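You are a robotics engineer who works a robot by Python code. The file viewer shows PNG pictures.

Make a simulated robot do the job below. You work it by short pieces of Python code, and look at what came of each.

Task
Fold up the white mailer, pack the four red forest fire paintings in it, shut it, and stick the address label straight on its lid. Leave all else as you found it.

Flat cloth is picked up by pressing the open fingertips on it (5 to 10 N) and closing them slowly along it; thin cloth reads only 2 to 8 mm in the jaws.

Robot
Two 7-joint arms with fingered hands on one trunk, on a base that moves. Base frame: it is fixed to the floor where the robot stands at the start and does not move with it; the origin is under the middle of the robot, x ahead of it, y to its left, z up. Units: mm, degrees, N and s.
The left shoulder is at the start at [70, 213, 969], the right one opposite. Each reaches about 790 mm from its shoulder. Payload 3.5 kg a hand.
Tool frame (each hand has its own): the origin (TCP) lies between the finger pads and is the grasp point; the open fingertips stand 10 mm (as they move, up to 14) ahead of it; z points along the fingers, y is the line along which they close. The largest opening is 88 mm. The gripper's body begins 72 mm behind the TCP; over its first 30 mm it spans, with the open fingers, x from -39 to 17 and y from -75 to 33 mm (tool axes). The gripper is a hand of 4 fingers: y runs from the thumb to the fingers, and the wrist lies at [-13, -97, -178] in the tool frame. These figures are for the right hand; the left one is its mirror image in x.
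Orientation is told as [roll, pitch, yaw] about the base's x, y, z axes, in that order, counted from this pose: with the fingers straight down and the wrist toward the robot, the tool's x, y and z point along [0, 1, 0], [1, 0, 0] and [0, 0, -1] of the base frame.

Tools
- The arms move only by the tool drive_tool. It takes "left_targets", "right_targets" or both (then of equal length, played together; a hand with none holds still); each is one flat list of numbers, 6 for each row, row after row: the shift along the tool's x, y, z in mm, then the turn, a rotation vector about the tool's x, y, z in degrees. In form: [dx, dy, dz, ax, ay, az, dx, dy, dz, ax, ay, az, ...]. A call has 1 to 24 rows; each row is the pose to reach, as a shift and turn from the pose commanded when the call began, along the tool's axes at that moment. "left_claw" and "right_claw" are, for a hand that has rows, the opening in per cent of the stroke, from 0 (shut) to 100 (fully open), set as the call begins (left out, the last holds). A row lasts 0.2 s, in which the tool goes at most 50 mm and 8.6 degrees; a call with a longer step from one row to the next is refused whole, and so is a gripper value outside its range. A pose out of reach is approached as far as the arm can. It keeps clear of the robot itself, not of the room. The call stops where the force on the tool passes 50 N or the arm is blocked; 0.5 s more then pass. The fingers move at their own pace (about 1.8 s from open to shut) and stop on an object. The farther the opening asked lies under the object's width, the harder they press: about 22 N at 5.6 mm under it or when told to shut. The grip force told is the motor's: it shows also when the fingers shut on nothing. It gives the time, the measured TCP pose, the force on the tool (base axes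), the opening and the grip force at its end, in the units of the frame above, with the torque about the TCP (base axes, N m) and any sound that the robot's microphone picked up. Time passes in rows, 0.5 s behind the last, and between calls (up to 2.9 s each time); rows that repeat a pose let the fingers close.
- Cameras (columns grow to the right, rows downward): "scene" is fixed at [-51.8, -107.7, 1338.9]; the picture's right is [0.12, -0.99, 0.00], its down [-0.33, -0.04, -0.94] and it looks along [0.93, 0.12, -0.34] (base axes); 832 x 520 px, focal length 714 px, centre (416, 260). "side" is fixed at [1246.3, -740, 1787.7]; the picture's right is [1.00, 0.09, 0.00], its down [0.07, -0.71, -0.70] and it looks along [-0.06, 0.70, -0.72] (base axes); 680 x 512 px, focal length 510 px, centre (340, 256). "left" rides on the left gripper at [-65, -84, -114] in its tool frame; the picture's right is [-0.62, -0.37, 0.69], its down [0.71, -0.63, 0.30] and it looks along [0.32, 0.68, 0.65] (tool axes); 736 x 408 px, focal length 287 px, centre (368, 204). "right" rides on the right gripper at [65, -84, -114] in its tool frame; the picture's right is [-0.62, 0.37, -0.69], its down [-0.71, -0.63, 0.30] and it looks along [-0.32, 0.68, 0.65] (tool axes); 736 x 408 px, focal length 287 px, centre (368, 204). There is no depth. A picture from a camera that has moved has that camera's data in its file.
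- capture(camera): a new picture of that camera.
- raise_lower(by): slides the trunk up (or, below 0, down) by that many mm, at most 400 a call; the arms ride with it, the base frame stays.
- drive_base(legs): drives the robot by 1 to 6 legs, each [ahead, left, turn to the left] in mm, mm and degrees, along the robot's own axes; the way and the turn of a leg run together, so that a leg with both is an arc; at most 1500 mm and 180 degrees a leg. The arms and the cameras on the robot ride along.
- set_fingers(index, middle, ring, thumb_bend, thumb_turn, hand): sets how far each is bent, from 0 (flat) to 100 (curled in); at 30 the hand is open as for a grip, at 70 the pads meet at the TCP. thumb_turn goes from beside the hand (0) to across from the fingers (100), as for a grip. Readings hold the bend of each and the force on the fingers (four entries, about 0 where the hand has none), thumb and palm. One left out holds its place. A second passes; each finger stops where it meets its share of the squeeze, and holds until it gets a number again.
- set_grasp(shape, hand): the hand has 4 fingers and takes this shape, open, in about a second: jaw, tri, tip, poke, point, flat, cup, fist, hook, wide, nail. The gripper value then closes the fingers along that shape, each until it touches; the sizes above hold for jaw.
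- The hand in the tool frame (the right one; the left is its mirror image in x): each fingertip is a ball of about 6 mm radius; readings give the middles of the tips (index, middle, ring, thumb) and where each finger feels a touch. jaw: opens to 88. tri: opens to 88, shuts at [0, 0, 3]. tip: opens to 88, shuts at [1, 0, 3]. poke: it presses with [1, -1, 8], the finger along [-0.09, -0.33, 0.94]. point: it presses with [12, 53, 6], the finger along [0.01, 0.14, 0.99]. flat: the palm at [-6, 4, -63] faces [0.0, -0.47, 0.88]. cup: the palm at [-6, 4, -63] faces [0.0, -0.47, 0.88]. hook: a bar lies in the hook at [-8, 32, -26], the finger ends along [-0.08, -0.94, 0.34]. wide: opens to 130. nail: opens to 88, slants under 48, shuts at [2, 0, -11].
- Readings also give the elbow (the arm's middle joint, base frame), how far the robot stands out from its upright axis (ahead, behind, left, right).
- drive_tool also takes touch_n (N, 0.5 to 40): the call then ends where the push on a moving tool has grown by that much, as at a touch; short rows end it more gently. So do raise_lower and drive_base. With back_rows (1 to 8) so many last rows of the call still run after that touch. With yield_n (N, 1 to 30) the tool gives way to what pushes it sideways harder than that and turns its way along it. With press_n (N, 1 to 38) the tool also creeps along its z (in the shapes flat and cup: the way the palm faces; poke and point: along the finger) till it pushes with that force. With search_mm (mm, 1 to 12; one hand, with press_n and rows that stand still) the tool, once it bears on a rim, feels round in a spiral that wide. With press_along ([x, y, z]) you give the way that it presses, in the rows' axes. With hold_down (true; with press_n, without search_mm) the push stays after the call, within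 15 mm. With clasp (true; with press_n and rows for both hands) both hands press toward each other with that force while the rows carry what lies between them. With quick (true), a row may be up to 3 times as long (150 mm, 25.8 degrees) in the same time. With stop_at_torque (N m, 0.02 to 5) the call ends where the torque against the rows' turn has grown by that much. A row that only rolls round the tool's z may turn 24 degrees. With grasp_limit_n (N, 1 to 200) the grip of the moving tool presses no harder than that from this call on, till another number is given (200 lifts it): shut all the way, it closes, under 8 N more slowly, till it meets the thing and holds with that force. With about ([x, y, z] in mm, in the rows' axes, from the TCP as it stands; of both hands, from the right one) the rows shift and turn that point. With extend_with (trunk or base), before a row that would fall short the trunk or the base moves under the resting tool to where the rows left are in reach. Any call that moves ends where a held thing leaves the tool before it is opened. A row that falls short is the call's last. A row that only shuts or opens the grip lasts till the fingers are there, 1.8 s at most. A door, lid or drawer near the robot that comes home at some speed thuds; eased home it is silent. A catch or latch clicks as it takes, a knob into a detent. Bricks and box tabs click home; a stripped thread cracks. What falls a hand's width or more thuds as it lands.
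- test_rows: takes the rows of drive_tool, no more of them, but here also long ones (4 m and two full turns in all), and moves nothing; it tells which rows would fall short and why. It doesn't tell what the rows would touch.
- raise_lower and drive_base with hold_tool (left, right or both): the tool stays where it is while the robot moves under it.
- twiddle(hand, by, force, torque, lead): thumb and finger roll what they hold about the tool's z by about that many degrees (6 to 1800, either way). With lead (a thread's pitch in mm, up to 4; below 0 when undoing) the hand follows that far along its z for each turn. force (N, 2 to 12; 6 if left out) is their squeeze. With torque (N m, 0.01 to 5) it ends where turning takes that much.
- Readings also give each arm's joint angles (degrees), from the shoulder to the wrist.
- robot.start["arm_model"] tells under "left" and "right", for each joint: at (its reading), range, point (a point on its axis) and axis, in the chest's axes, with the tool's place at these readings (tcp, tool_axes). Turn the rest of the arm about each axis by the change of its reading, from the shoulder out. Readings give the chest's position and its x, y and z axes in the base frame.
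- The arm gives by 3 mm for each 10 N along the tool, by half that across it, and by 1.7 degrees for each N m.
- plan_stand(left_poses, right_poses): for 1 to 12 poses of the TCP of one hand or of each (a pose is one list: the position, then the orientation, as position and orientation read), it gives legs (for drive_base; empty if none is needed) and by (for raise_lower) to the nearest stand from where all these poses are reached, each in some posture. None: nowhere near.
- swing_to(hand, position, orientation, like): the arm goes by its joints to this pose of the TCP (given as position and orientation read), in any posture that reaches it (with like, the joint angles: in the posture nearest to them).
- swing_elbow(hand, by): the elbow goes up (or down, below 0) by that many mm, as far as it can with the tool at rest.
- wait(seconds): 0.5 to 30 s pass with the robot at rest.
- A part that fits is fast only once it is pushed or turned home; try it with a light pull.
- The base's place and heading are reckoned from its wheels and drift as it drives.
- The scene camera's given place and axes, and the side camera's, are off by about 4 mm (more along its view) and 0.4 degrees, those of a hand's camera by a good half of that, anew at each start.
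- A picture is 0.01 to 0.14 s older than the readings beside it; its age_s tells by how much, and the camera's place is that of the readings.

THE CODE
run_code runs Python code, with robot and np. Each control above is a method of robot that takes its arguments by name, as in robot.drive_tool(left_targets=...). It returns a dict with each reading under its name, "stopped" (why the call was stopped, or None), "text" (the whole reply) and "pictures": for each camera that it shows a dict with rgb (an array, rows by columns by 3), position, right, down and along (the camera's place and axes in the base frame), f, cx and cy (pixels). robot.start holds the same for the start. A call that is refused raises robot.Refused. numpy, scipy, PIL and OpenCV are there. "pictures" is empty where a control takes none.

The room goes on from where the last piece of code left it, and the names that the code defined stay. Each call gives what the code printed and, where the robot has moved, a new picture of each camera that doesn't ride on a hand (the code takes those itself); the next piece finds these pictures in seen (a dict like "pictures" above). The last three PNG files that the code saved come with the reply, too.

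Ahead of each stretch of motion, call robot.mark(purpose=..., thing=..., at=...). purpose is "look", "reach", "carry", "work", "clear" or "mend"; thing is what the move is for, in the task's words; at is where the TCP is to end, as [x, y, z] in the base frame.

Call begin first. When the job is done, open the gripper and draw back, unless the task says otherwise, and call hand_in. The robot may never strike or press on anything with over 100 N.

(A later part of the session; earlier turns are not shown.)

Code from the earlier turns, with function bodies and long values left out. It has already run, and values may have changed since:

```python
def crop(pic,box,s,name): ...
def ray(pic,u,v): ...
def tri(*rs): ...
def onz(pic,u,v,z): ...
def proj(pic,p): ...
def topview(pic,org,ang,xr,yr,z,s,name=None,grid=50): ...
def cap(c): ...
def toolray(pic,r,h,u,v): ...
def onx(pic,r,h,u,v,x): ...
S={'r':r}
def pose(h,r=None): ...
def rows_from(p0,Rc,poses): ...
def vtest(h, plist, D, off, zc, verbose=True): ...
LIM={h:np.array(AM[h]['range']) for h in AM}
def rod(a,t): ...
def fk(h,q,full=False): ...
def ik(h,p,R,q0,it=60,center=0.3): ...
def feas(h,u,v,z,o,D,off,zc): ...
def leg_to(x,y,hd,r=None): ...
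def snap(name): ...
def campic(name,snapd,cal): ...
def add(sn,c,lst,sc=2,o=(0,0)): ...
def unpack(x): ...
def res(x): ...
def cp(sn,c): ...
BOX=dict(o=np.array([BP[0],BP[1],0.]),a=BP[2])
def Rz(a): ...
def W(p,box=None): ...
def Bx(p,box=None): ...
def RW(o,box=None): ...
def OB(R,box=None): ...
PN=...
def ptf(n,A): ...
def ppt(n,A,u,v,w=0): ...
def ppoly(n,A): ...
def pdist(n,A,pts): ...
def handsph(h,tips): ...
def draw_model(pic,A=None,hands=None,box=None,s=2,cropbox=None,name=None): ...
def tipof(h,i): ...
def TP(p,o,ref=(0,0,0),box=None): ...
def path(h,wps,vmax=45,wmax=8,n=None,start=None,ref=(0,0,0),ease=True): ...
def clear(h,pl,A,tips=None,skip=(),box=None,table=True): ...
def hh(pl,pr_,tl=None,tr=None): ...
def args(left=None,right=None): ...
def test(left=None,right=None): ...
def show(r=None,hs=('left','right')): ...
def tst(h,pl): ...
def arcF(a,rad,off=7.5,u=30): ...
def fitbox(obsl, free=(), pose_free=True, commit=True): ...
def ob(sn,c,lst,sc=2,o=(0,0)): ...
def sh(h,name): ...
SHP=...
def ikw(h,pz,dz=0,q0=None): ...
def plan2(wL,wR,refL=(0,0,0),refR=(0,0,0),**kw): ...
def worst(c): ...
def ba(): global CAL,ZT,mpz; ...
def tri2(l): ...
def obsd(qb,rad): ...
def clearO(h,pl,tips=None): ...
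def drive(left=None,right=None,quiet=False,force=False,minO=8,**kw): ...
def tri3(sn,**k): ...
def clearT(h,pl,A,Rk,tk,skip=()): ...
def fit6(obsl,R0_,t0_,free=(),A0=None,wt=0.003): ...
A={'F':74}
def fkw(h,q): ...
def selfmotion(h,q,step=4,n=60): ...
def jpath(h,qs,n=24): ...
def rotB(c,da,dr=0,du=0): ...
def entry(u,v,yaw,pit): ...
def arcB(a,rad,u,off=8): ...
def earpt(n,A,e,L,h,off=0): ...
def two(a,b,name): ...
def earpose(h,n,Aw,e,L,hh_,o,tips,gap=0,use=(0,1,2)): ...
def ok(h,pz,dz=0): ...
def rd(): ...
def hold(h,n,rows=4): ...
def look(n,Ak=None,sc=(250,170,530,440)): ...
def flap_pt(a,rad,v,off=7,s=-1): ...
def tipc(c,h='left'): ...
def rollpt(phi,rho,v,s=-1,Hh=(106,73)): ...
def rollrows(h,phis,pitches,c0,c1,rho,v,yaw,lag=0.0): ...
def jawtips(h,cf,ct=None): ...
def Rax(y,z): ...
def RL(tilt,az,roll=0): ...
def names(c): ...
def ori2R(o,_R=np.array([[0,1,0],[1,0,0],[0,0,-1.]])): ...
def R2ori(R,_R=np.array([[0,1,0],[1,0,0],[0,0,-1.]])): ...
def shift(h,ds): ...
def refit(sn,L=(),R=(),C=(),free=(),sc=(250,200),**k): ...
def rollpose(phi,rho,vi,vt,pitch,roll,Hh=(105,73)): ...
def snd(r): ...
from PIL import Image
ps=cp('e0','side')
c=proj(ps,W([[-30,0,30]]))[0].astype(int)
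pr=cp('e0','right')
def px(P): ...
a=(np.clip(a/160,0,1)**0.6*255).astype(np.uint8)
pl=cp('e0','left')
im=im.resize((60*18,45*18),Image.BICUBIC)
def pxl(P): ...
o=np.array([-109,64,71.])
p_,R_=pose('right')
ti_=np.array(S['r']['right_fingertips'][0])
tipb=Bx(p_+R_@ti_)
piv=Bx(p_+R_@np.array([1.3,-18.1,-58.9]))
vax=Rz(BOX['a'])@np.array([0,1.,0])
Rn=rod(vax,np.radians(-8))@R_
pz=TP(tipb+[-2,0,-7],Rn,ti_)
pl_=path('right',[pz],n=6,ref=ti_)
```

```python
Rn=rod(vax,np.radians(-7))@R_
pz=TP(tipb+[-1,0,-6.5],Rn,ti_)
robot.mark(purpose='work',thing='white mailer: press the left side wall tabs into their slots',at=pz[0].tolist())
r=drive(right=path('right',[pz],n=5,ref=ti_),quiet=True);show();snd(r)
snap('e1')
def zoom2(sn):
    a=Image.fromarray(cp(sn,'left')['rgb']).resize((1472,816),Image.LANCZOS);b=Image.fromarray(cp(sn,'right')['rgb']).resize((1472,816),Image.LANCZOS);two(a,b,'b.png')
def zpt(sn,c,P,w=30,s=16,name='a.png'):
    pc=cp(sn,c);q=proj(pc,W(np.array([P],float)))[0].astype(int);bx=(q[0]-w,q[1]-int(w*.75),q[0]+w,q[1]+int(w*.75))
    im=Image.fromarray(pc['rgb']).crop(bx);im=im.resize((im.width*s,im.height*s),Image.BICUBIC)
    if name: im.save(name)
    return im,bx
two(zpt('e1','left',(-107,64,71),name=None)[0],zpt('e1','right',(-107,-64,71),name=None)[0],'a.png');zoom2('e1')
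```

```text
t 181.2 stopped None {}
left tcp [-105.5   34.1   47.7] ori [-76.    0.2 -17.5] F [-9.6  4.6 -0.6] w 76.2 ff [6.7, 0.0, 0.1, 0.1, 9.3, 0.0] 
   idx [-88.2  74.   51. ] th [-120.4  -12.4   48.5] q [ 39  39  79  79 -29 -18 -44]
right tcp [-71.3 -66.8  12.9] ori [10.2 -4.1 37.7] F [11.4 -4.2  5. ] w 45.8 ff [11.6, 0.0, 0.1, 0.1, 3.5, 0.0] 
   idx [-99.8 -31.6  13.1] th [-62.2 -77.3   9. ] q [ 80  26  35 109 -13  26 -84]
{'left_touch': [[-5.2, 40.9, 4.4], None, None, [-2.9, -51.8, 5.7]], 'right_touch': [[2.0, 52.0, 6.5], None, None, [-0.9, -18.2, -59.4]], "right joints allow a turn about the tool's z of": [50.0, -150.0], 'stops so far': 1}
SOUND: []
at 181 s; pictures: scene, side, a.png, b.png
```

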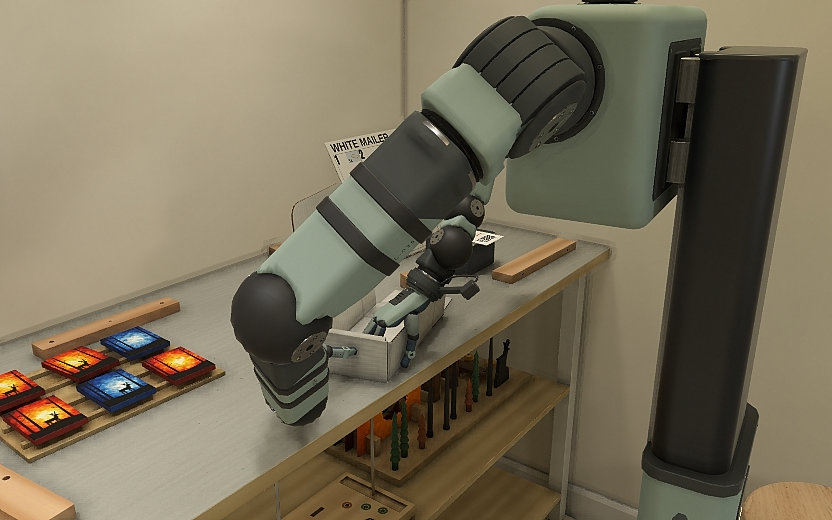

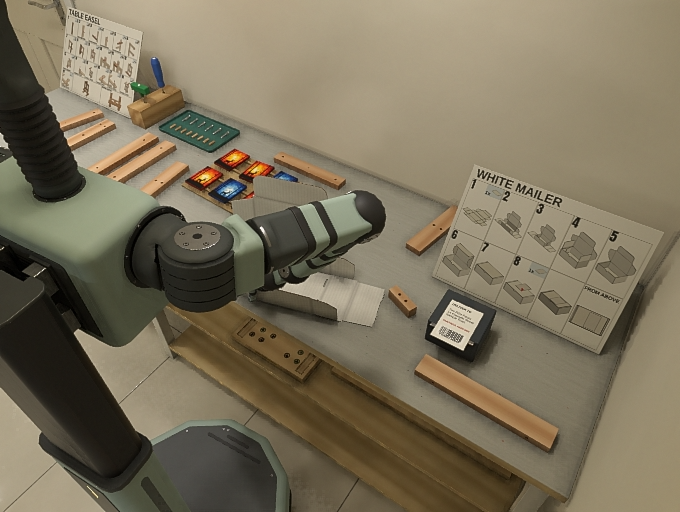

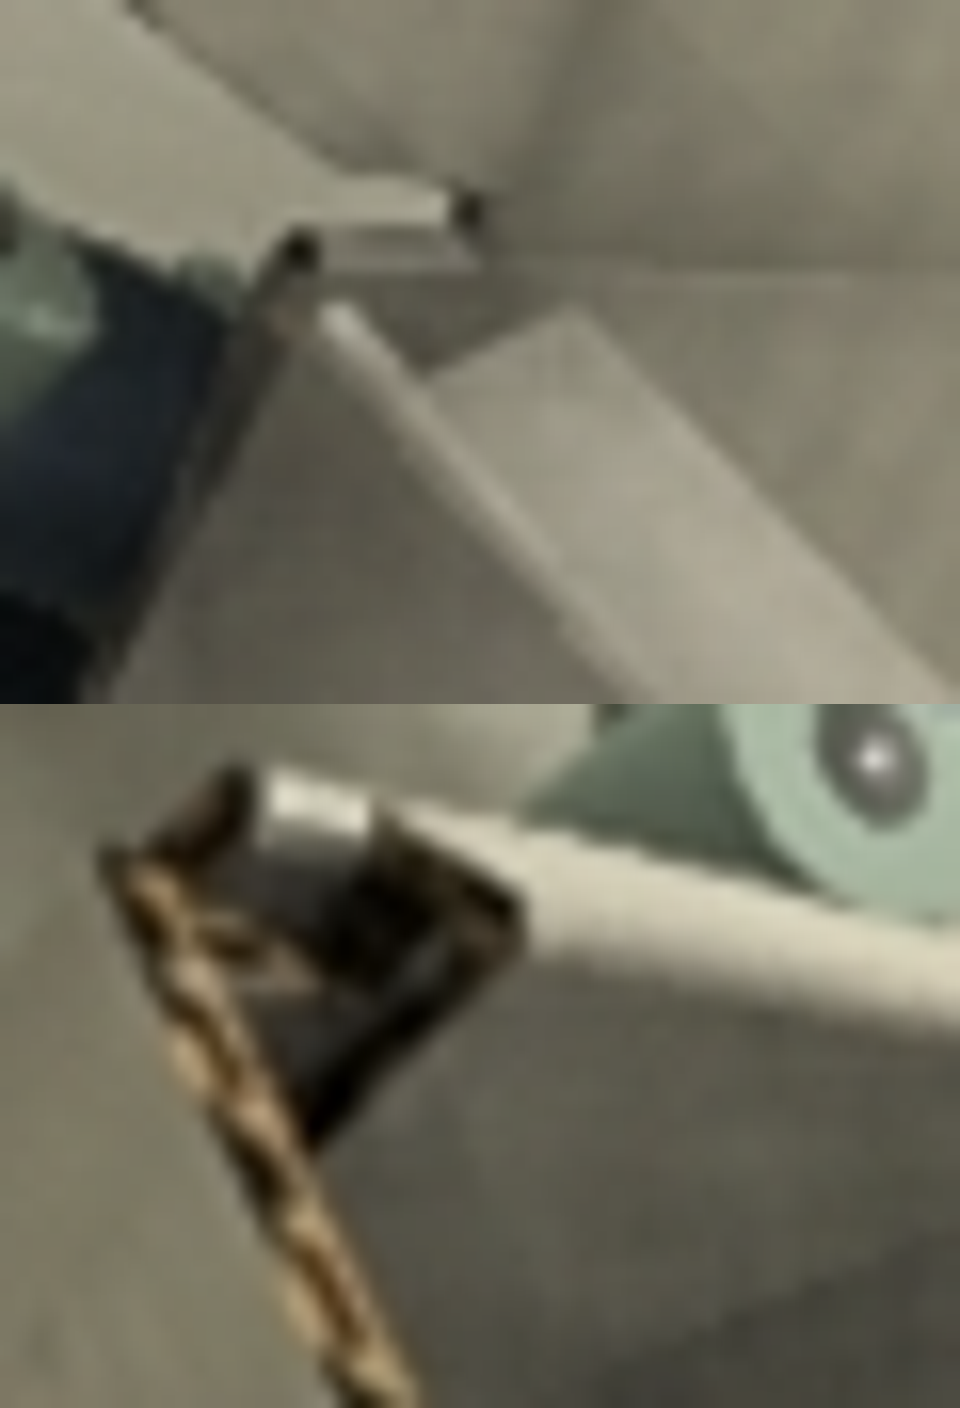

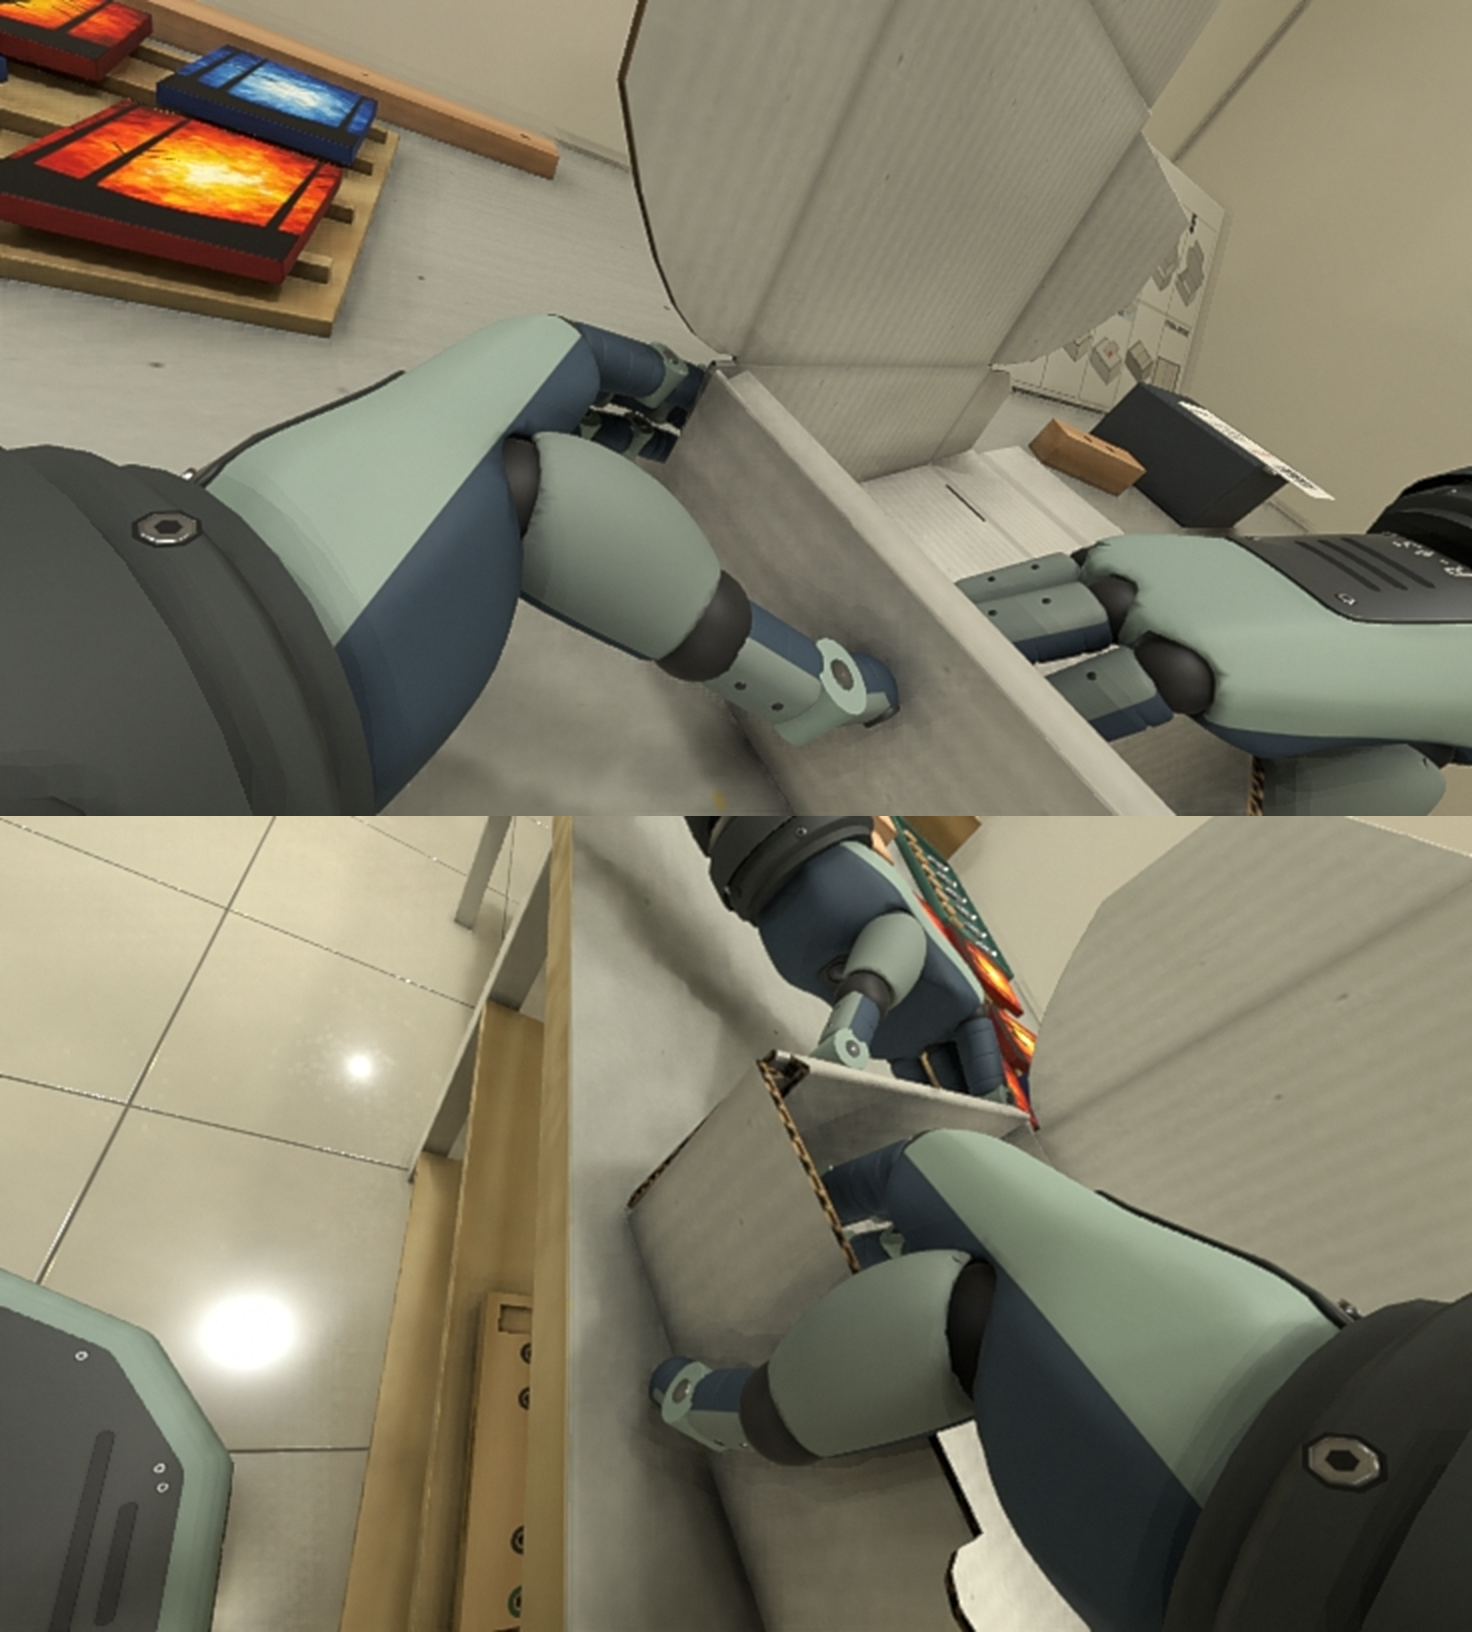

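```python
def tipsB(h,pz=None,tips=None):
    p,R=pz or pose(h);t=np.array(tips if tips is not None else S['r'][h+'_fingertips']);return Bx(p+t@R.T)
def bdir(d): return Rz(BOX['a'])@np.array(d,float)
zoom2('e1')
# refit box from present pictures (corner points)
draw_model(cp('e1','scene'),A,s=4,cropbox=(250,200,530,470),name='a.png')
two(draw_model(cp('e1','left'),A,s=2),draw_model(cp('e1','right'),A,s=2),'b.png')
print(SHP)
for o in [(0,-20,-90),(0,-30,-90),(0,-30,-75),(0,-20,-70),(-10,-30,-80),(0,-10,-90)]:
    pz=TP((-105,15,80),o,sh('left','jaw')[1]);print(o,ok('left',pz),clear('left',[pz],A,sh('left','jaw'),skip=('idxT','midT','ringT','idx','mid','ring')),clearO('left',[pz],sh('left','jaw')))
print(LIM)
```

```text
{'jaw': [[4.6, 49, 1.8], [-8.6, 49.7, 3.5], [-23.2, 49.8, 0], [0.6, -50.7, 1.4]], 'jaw0': [[5, 6, 3], [-9, 6, 3], [-23, 6, 0], [0, -7, 3]], 'flat': [[9.6, 80.8, -21.1], [-8.9, 88.7, -15.6], [-28.1, 82.2, -19.7], [34.9, 47.0, -39.7]]}
(0, -20, -90) ([89, 35, 28, 102, -26, -8, -109], 0, 42) [(30, 'palm', 'wl')] [(169, 'ringT', 'rack')]
(0, -30, -90) ([80, 35, 28, 94, -39, -15, -110], 0, 45) [(26, 'thT', 'table')] [(168, 'ring', 'rack')]
(0, -30, -75) ([75, 40, 33, 105, -41, 3, -116], 0, 39) [(26, 'thT', 'table')] [(168, 'ringT', 'rack')]
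(0, -20, -70) ([81, 41, 36, 114, -28, 18, -112], 0, 30) [(42, 'thT', 'table')] [(168, 'ringT', 'rack')]
(-10, -30, -80) ([77, 39, 35, 95, -34, -15, -104], 0, 49) [(27, 'thT', 'table')] [(165, 'ring', 'rack')]
(0, -10, -90) ([95, 34, 32, 107, -10, -2, -105], 0, 37) [(30, 'palm', 'wl')] [(169, 'ringT', 'rack')]
{'left': array([[ -66.,  170.],
       [ -23.,  147.],
       [-147.,  147.],
       [   2.,  144.],
       [ -84.,   84.],
       [-115.,  115.],
       [-172.,  172.]]), 'right': array([[ -66.,  170.],
       [ -23.,  147.],
       [-147.,  147.],
       [   2.,  144.],
       [ -84.,   84.],
       [-115.,  115.],
       [-172.,  172.]])}
at 181 s; pictures: a.png, b.png
```

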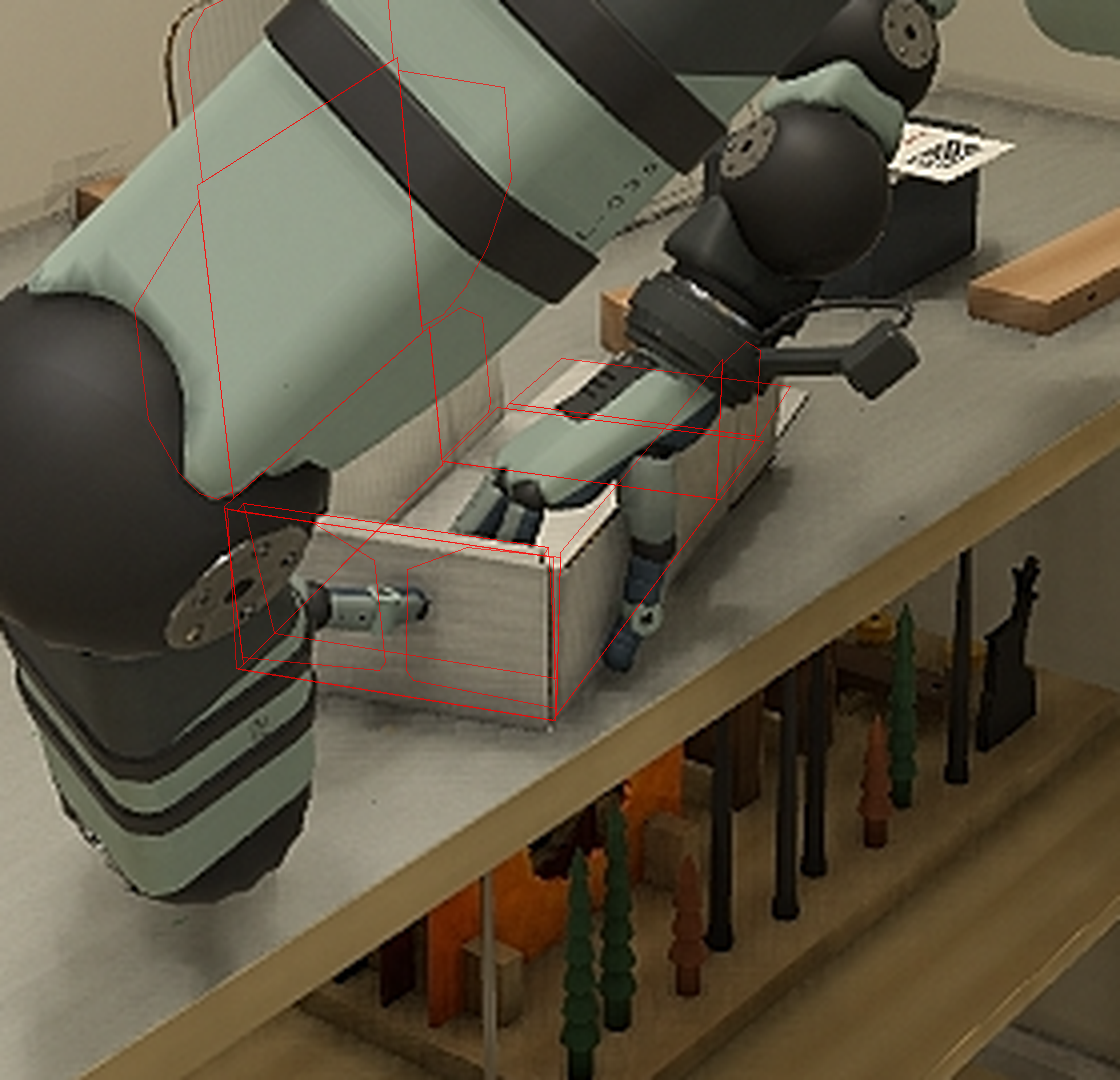

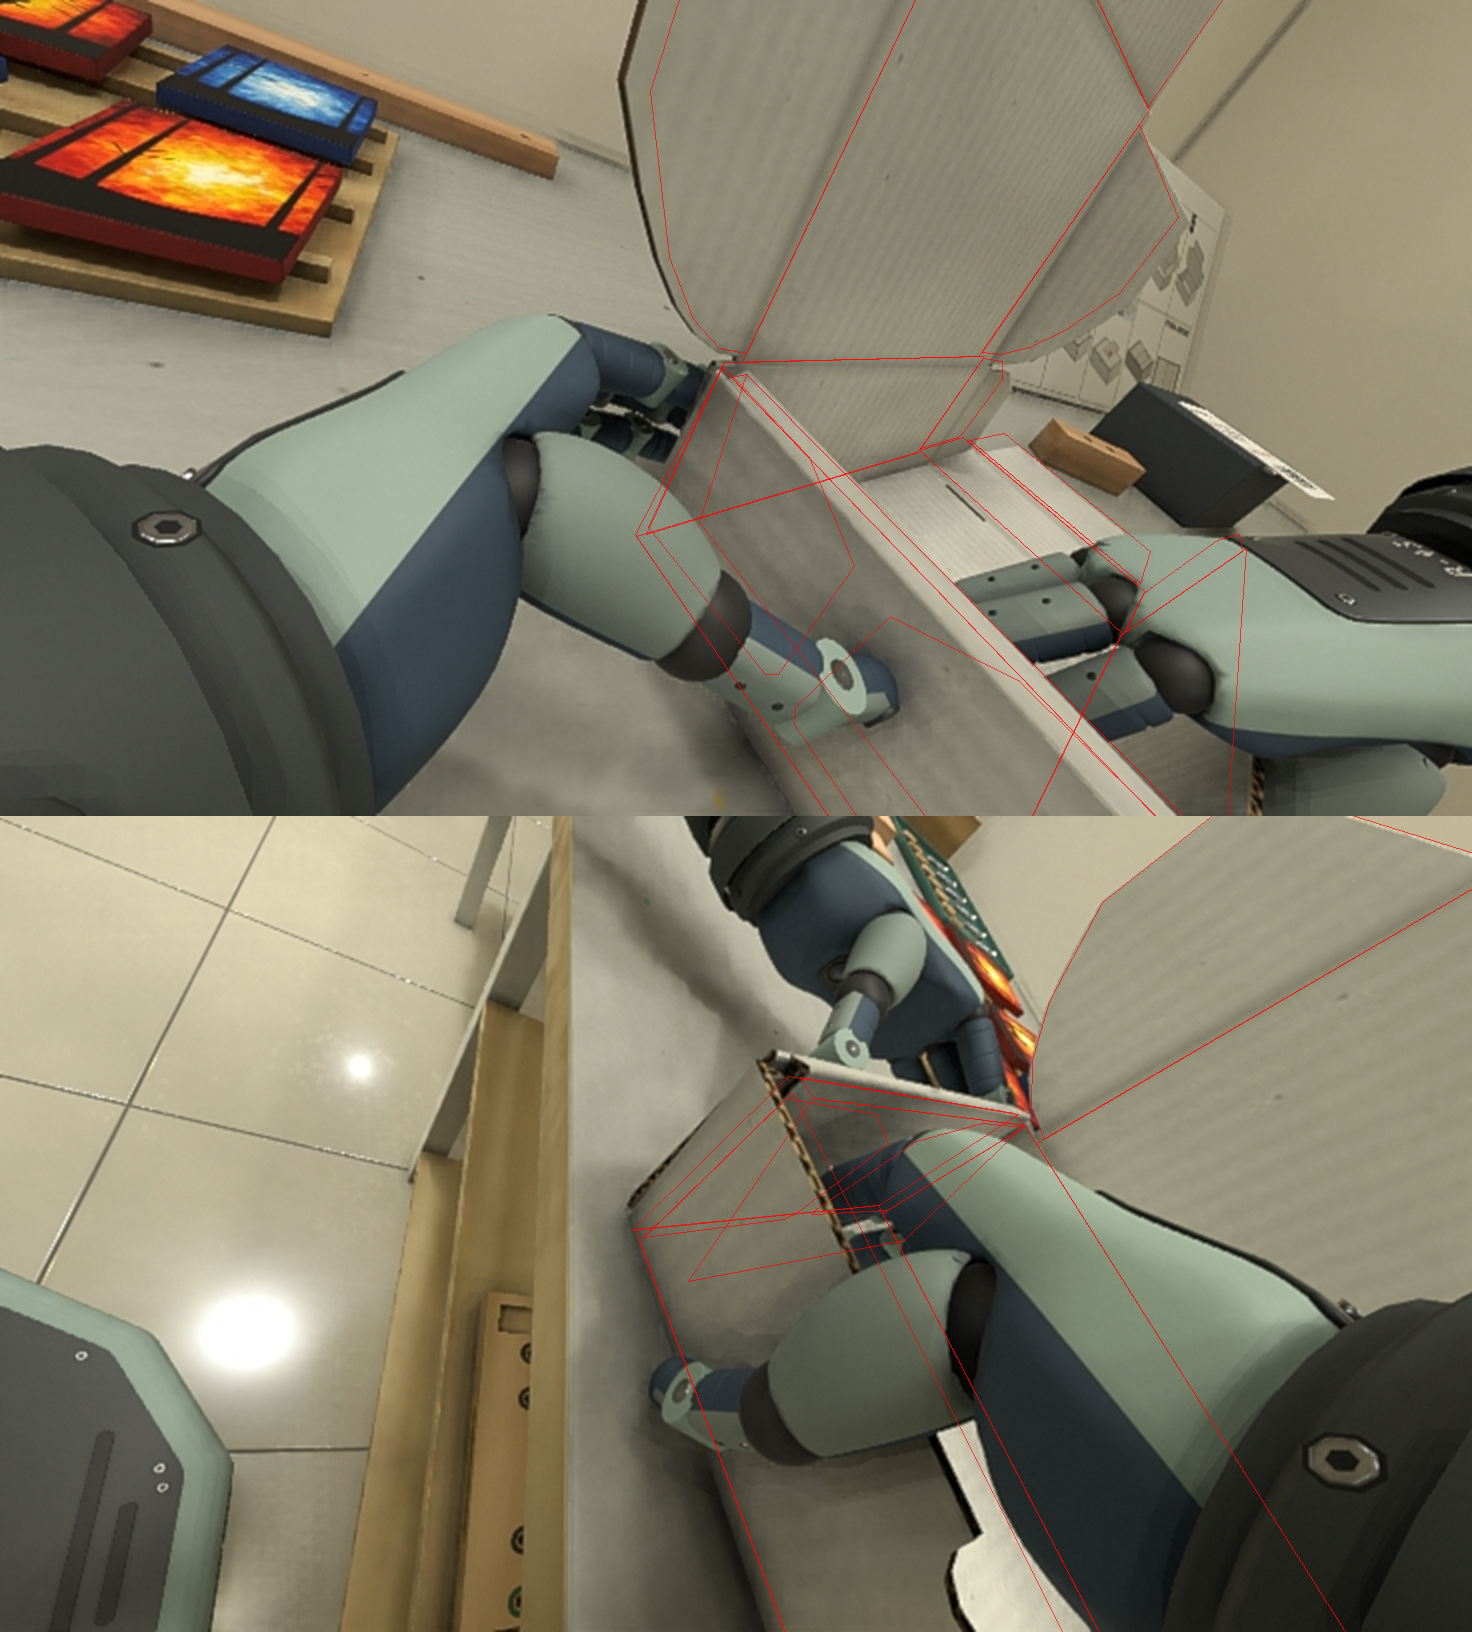

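```python
p_,R_=pose('right');ti_=np.array(S['r']['right_fingertips'][0]);tipb=Bx(p_+R_@ti_)
ax_=bdir([-46,-50,0]);ax_/=np.linalg.norm(ax_)
Rn=rod(ax_,np.radians(7))@R_
pz=TP(tipb+[0,0,-8.5],Rn,ti_)
print(tipsB('right',pz),Bx(pz[0]+Rn@np.array([-0.9,-18.2,-59.4])),OB(Rn))
assert tipsB('right',pz)[3,2]>6
robot.mark(purpose='work',thing='white mailer: hold the floor and the left inner panel',at=pz[0].tolist())
r=drive(right=path('right',[pz],n=4,ref=ti_),quiet=True);show();snd(r);print(tipsB('right'))
```

```text
[[-99.8 -31.6   4.6]
 [-95.4 -23.8   3.7]
 [-83.  -13.6   3.2]
 [-62.1 -77.3   7.6]] [-54.1 -72.5  69.2] [ 9.   2.8 37.7]
t 182.5 stopped None {}
left tcp [-105.9   33.7   47.9] ori [-75.8   0.1 -17.6] F [-12.4   5.5   0.5] w 75.3 ff [4.5, 0.0, 0.1, 0.1, 12.2, 0.0] 
   idx [-88.4  72.3  51.8] th [-120.6  -14.    47.7] q [ 39  39  79  78 -29 -18 -44]
right tcp [-72.4 -64.2  13.9] ori [ 8.3  1.8 37.7] F [13.  -5.5 16.1] w 45.1 ff [13.1, 18.2, 0.0, 0.0, 4.7, 0.0] 
   idx [-101.8  -30.     8.3] th [-63.4 -76.3  11.3] q [ 84  22  37 109  -2  28 -74]
{'left_touch': [[-5.5, 38.7, 4.4], None, None, [-2.7, -51.3, 5.5]], 'right_touch': [[3.2, 48.3, 5.5], [-8.4, 49.6, 7.6], None, [-1.2, -20.8, -56.4]], "right joints allow a turn about the tool's z of": [130.0, -140.0], 'stops so far': 1}
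SOUND: []
[[-101.8  -30.     8.3]
 [ -97.6  -22.2    8.5]
 [ -83.9  -11.1    8.4]
 [ -63.4  -76.3   11.3]]
at 182 s; pictures: scene, side
```

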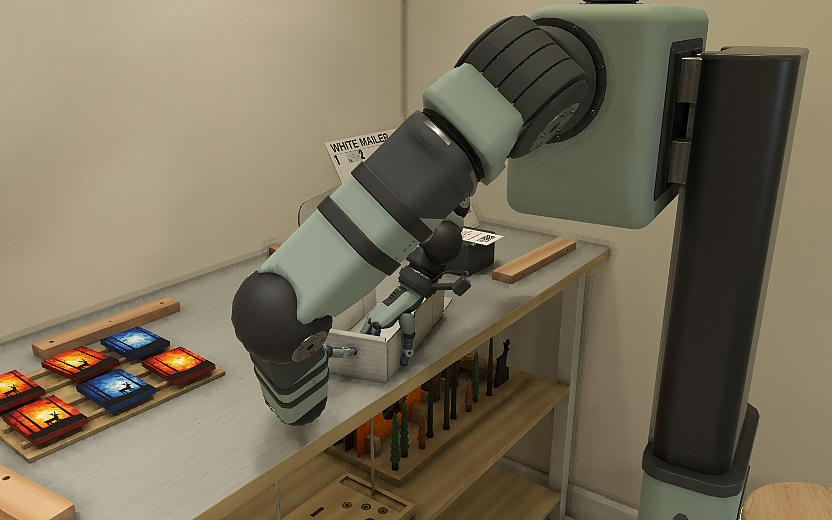

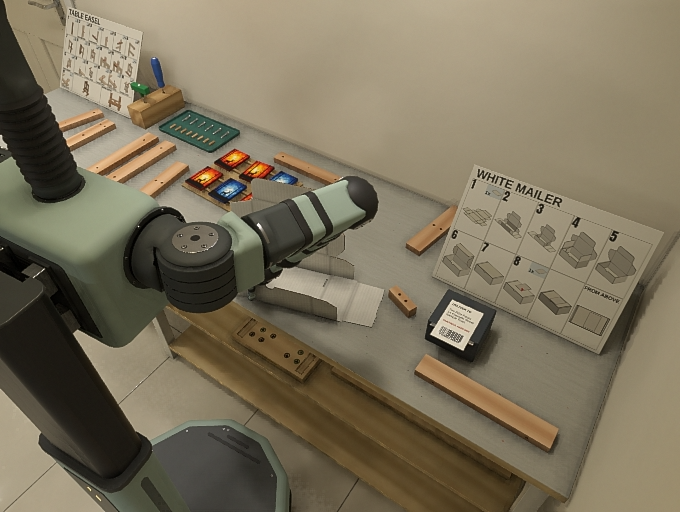

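```python
BOX=dict(o=W([-4,-1,0])*[1,1,0],a=BOX['a']-1.2)
jl=sh('left','jaw')
p0_,R0_=pose('left');print(Bx(p0_),OB(R0_))
wps=[TP(Bx(p0_)+[-14,3,1],OB(R0_)),TP((-160,32,56),(-68,-6,-25)),TP((-185,5,85),(-40,-18,-55)),TP((-128,12,104),(-14,-24,-80),jl[1]),TP((-107,12,92),(-6,-25,-88),jl[1])]
pl_=path('left',wps)
print(len(pl_),clear('left',pl_,A,jl));print(hh(pl_,[pose('right')]));print(min(clearO('left',pl_)))
print(robot.test_rows(**args(pl_,None))['text']);print(tipsB('left',pl_[-1],jl))
```

```text
[-102.7   32.6   47.9] [-75.8   0.1 -16.4]
13 [(4, 'idxT', 'eBl'), (16, 'idxT', 'ol'), (14, 'idxT', 'wl'), (13, 'idxT', 'wl'), (16, 'idx', 'wl'), (21, 'midT', 'wl'), (21, 'ring', 'wl'), (20, 'ring', 'wl'), (21, 'ring', 'wl'), (25, 'ring', 'wl'), (30, 'ring', 'wl'), (24, 'midT', 'tl'), (14, 'midT', 'il')]
[(41, 'thT', 'idx'), (71, 'thT', 'idx'), (87, 'thT', 'idx'), (96, 'idxT', 'ring'), (95, 'idxT', 'mid'), (90, 'idxT', 'idx'), (84, 'idxT', 'idx'), (78, 'idxT', 'idx'), (71, 'idxT', 'idx'), (65, 'idxT', 'idx'), (59, 'idxT', 'idx'), (48, 'idxT', 'idx'), (38, 'idxT', 'idx')]
(87, 'ring', 'rack')
every row is in reach
left fingertips at the last pose, as now bent (base frame): [[931.0, 104.0, 890.0], [942.0, 116.0, 893.0], [944.0, 130.0, 894.0], [851.0, 127.0, 854.0]]
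[[-108.5   -1.    94.5]
 [-107.    12.    92. ]
 [-108.3   26.9   93.8]
 [-198.9   -0.1   52.3]]
at 184 s; pictures: scene, side
```

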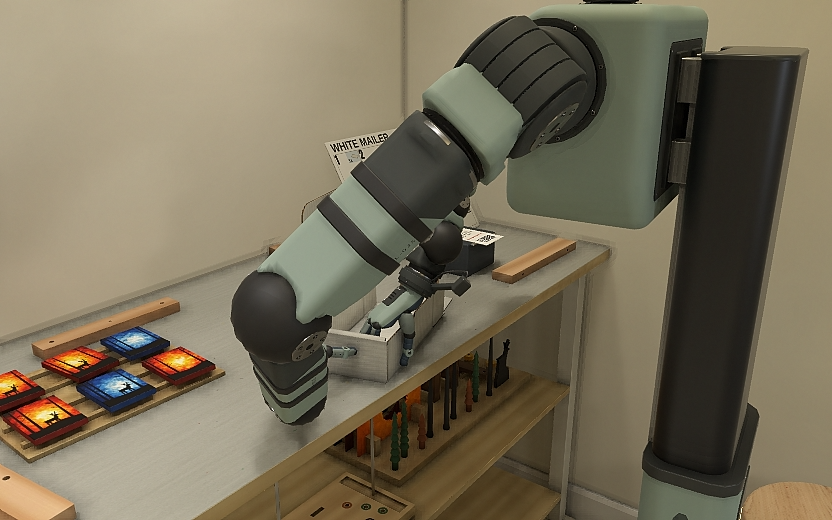

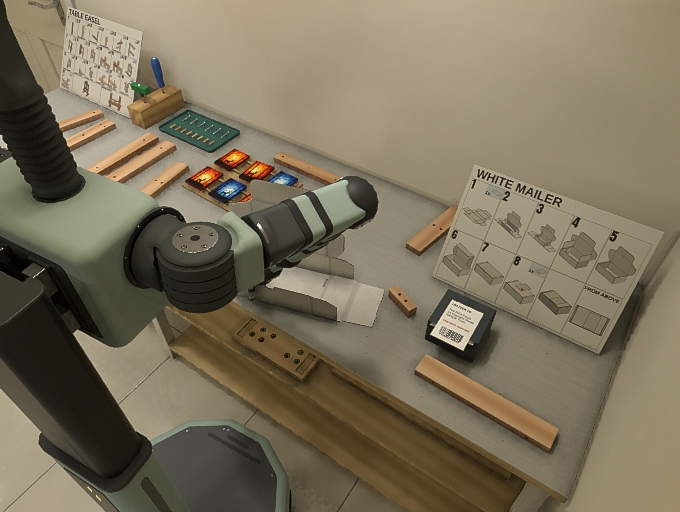

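```python
robot.mark(purpose='reach',thing='white mailer: top of the left side wall',at=pl_[-1][0].tolist())
r=drive(left=pl_,quiet=True);show();snd(r);print(tipsB('left'),tipsB('right'))
look('e2',sc=(250,200,530,470))
```

```text
t 185.7 stopped stopped in row 4 (right hand): the held thing left the tool; the commanded pose is now the measured one {}
left tcp [-145.8   31.2   54.5] ori [-70.4  -4.4 -22.3] F [-0.7  0.4  0.5] w 83.4 ff [0.8, 0.1, 0.0, 0.0, 0.1, 0.0] 
   idx [-125.3   63.3   59.8] th [-162.9  -16.3   50.1] q [ 44  45  74  82 -28 -23 -48]
right tcp [-73.  -63.   15.7] ori [ 9.2  1.6 40.1] F [0.7 1.5 3.7] w 49.7 ff [1.1, 4.1, 0.0, 0.0, 0.0, 0.0] 
   idx [-108.2  -25.7   13.8] th [-63.9 -73.5  13.5] q [ 84  21  37 109  -2  27 -74]
{'left_touch': [[-5.4, 34.0, 6.5], None, None, None], 'right_touch': [[7.2, 57.4, 4.8], [-15.1, 44.5, 8.4], None, None], "left joints allow a turn about the tool's z of": [50.0, -140.0], 'stops so far': 1, 'stopped in row 4 (right hand)': 'the held thing left the tool; the commanded pose is now the measured one'}
SOUND: []
[[-125.3   63.3   59.8]
 [-127.7   77.5   49.4]
 [-134.3   81.6   36.2]
 [-162.9  -16.3   50.1]] [[-108.2  -25.7   13.8]
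 [ -93.7  -23.5   10.2]
 [ -87.5  -12.9   10.4]
 [ -63.9  -73.5   13.5]]
at 186 s; pictures: scene, side, a.png, b.png
```

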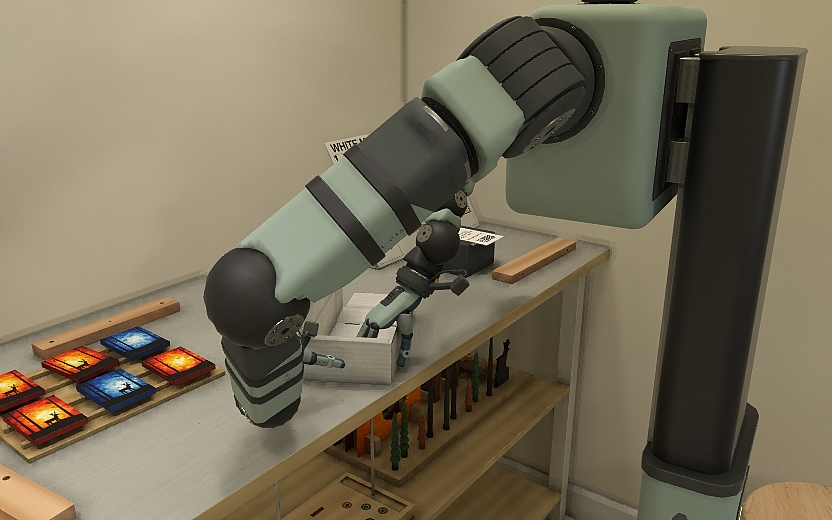

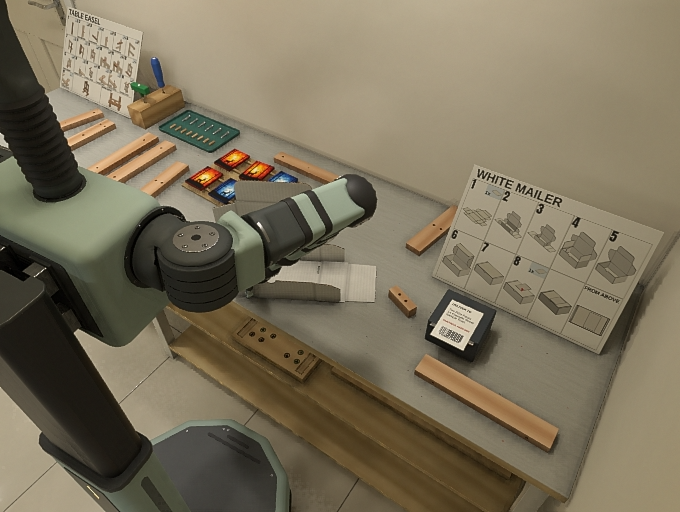

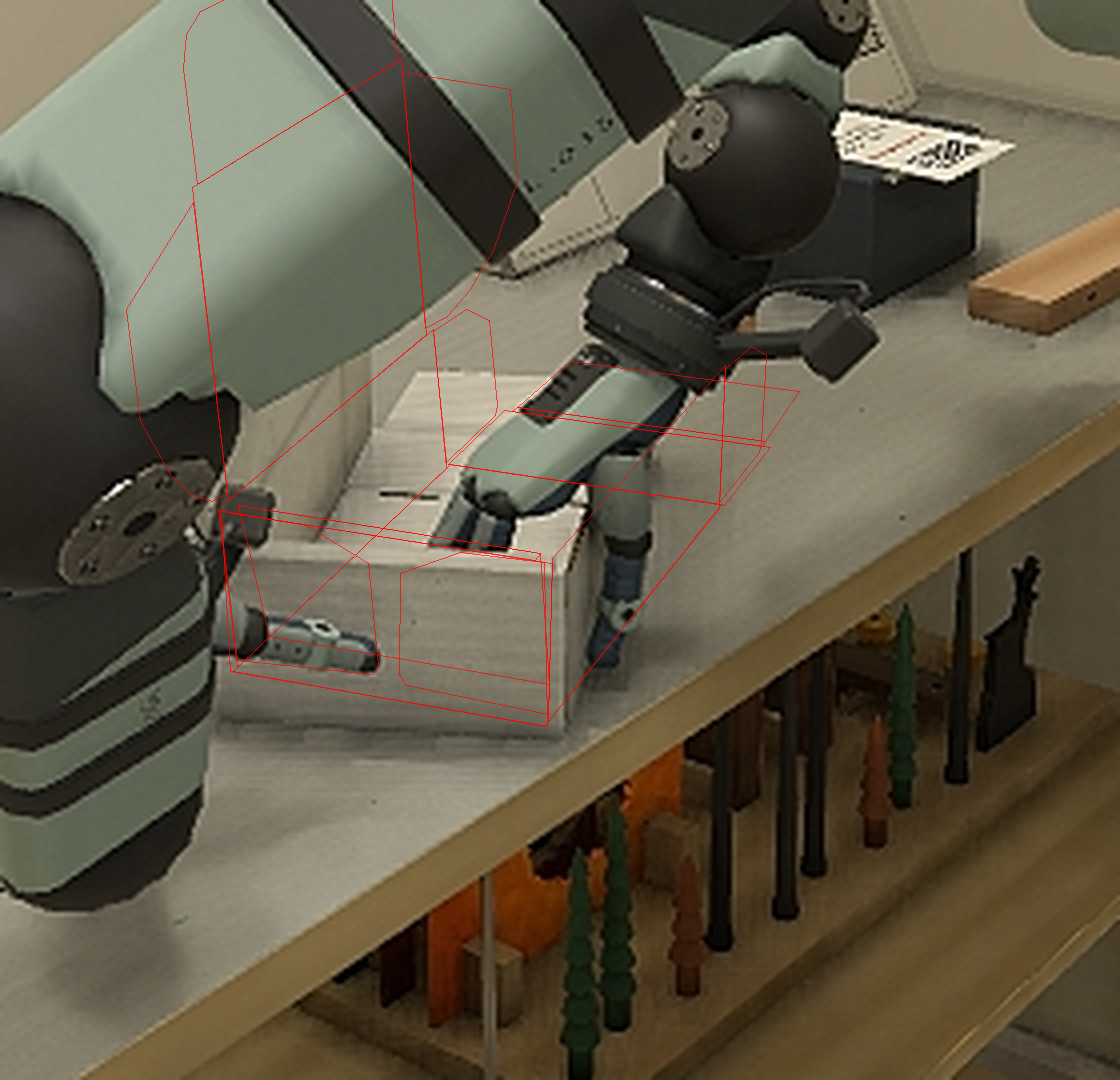

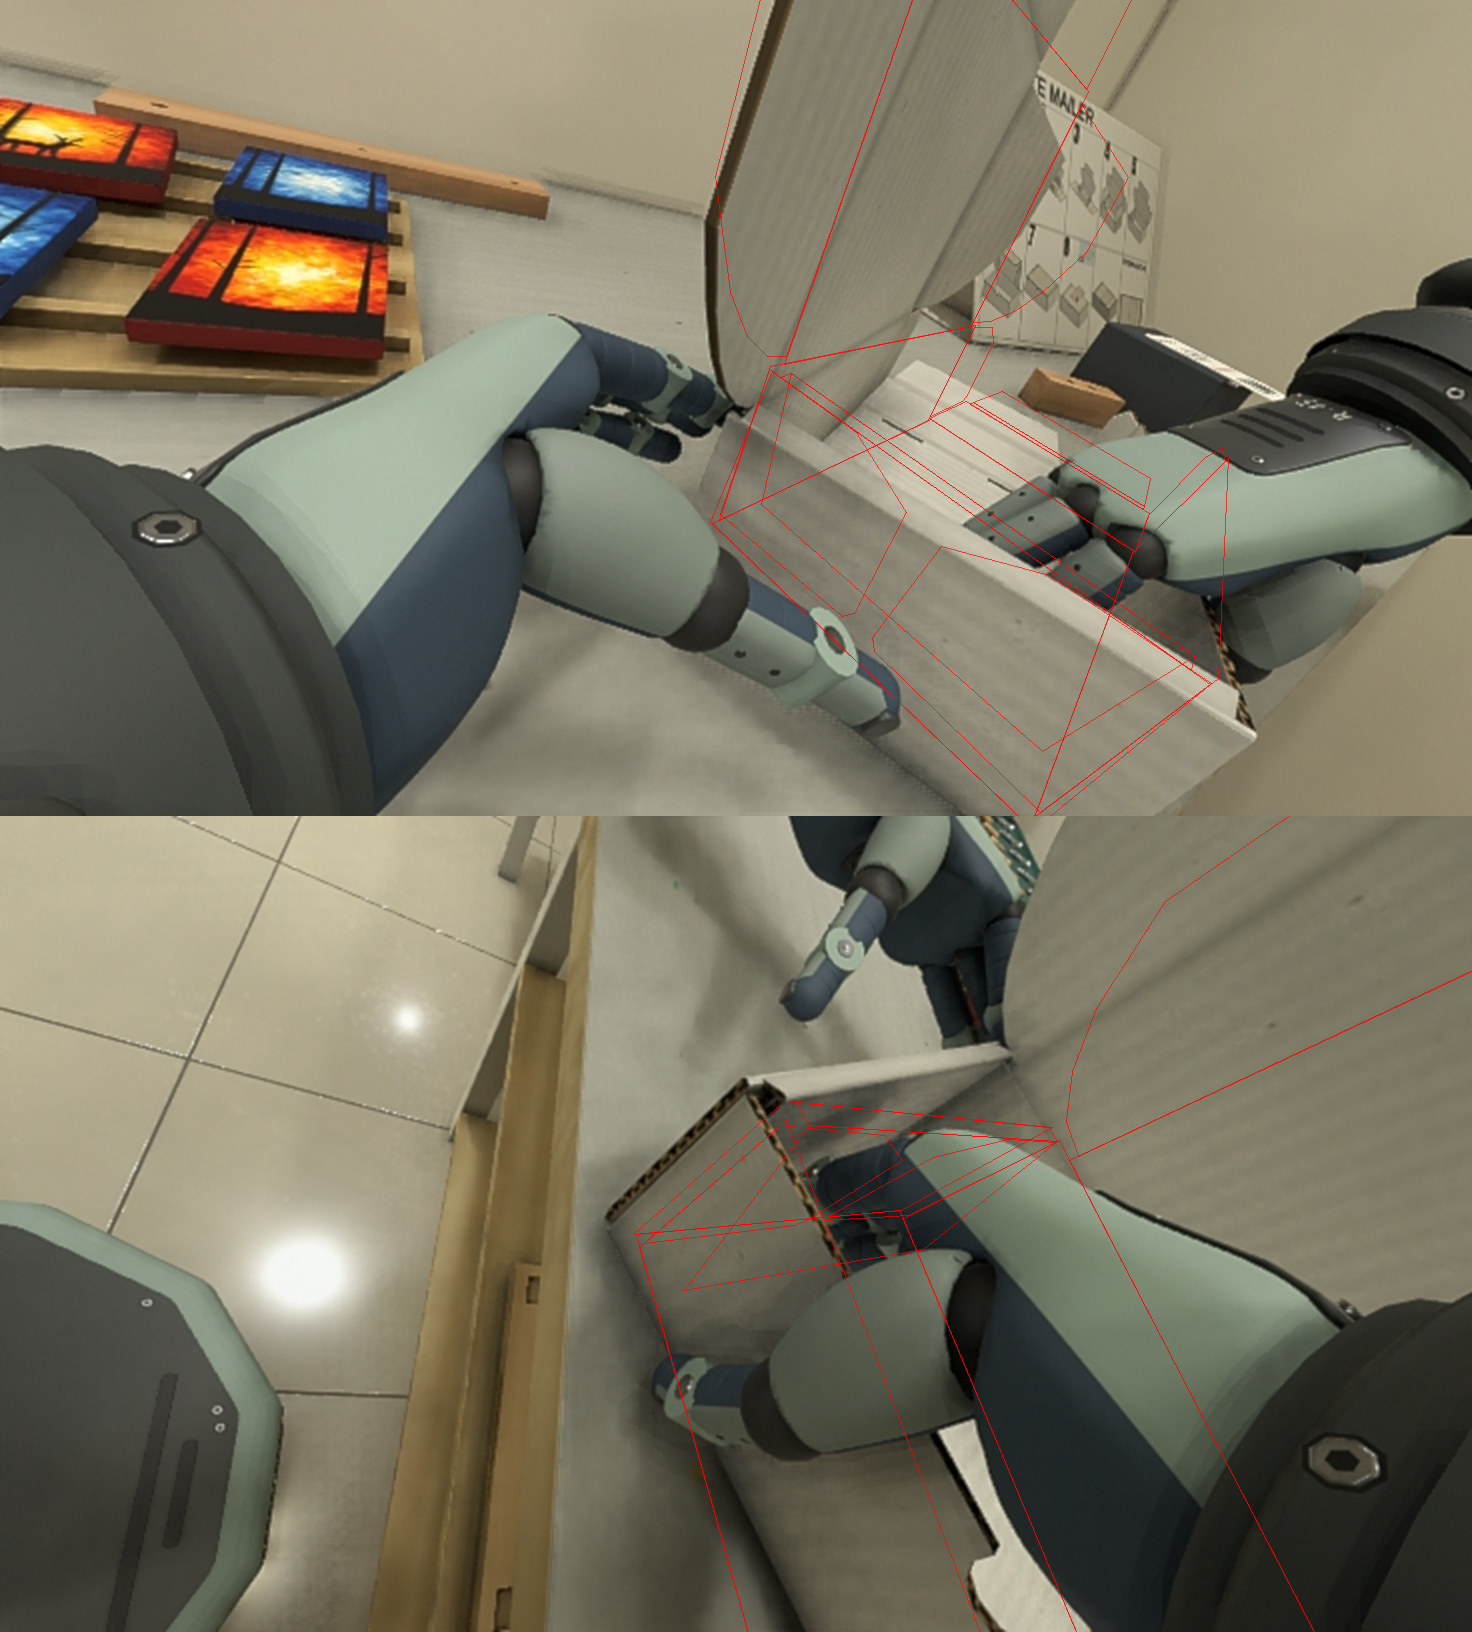

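```python
refit('e2',L=[('ol',-179,-68,1253,738),('ol',-179,68,727,420),('ir',250.5,61,915,361)],R=[('ol',-179,-68,748,1082),('ol',-109,-68,609,1219),('ol',-179,68,1003,1047)],C=[('ol',-109,-68,563,738),('ol',-179,-68,565,572),('ir',250.5,61,417,372)],free=('ol',))
show();print(tipsB('left'),tipsB('right'))
```

```text
box in BOX0 [-78.8  11.5   0. ] 25.75 {'ol': np.float64(90.7)} res [-0.2 -6.4  1.4 -6.2  0.8 -1.9 -0.2 -0.7 -3.3  0.3 -2.8 -1.  -0.  -0.2 -0.9 -0.4 -0.   0.3]
t 185.7 stopped stopped in row 4 (right hand): the held thing left the tool; the commanded pose is now the measured one {}
left tcp [-115.1   43.9   54.5] ori [-70.4  -4.4 -34.9] F [-0.6  0.6  0.5] w 83.4 ff [0.8, 0.1, 0.0, 0.0, 0.1, 0.0] 
   idx [-88.1  70.8  59.8] th [-142.1    1.3   50.1] q [ 44  45  74  82 -28 -23 -48]
right tcp [-64.6 -63.9  15.7] ori [ 9.2  1.6 27.5] F [1.  1.3 3.7] w 49.7 ff [1.1, 4.1, 0.0, 0.0, 0.0, 0.0] 
   idx [-90.8 -19.9  13.8] th [-58.1 -76.1  13.5] q [ 84  21  37 109  -2  27 -74]
{'left_touch': [[-5.4, 34.0, 6.5], None, None, None], 'right_touch': [[7.2, 57.4, 4.8], [-15.1, 44.5, 8.4], None, None], "left joints allow a turn about the tool's z of": [50.0, -140.0], 'stops so far': 1, 'stopped in row 4 (right hand)': 'the held thing left the tool; the commanded pose is now the measured one'}
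[[ -88.1   70.8   59.8]
 [ -87.4   85.2   49.4]
 [ -92.8   90.6   36.2]
 [-142.1    1.3   50.1]] [[-90.8 -19.9  13.8]
 [-76.2 -20.8  10.2]
 [-67.8 -11.8  10.4]
 [-58.1 -76.1  13.5]]
at 186 s; pictures: a.png, b.png
```

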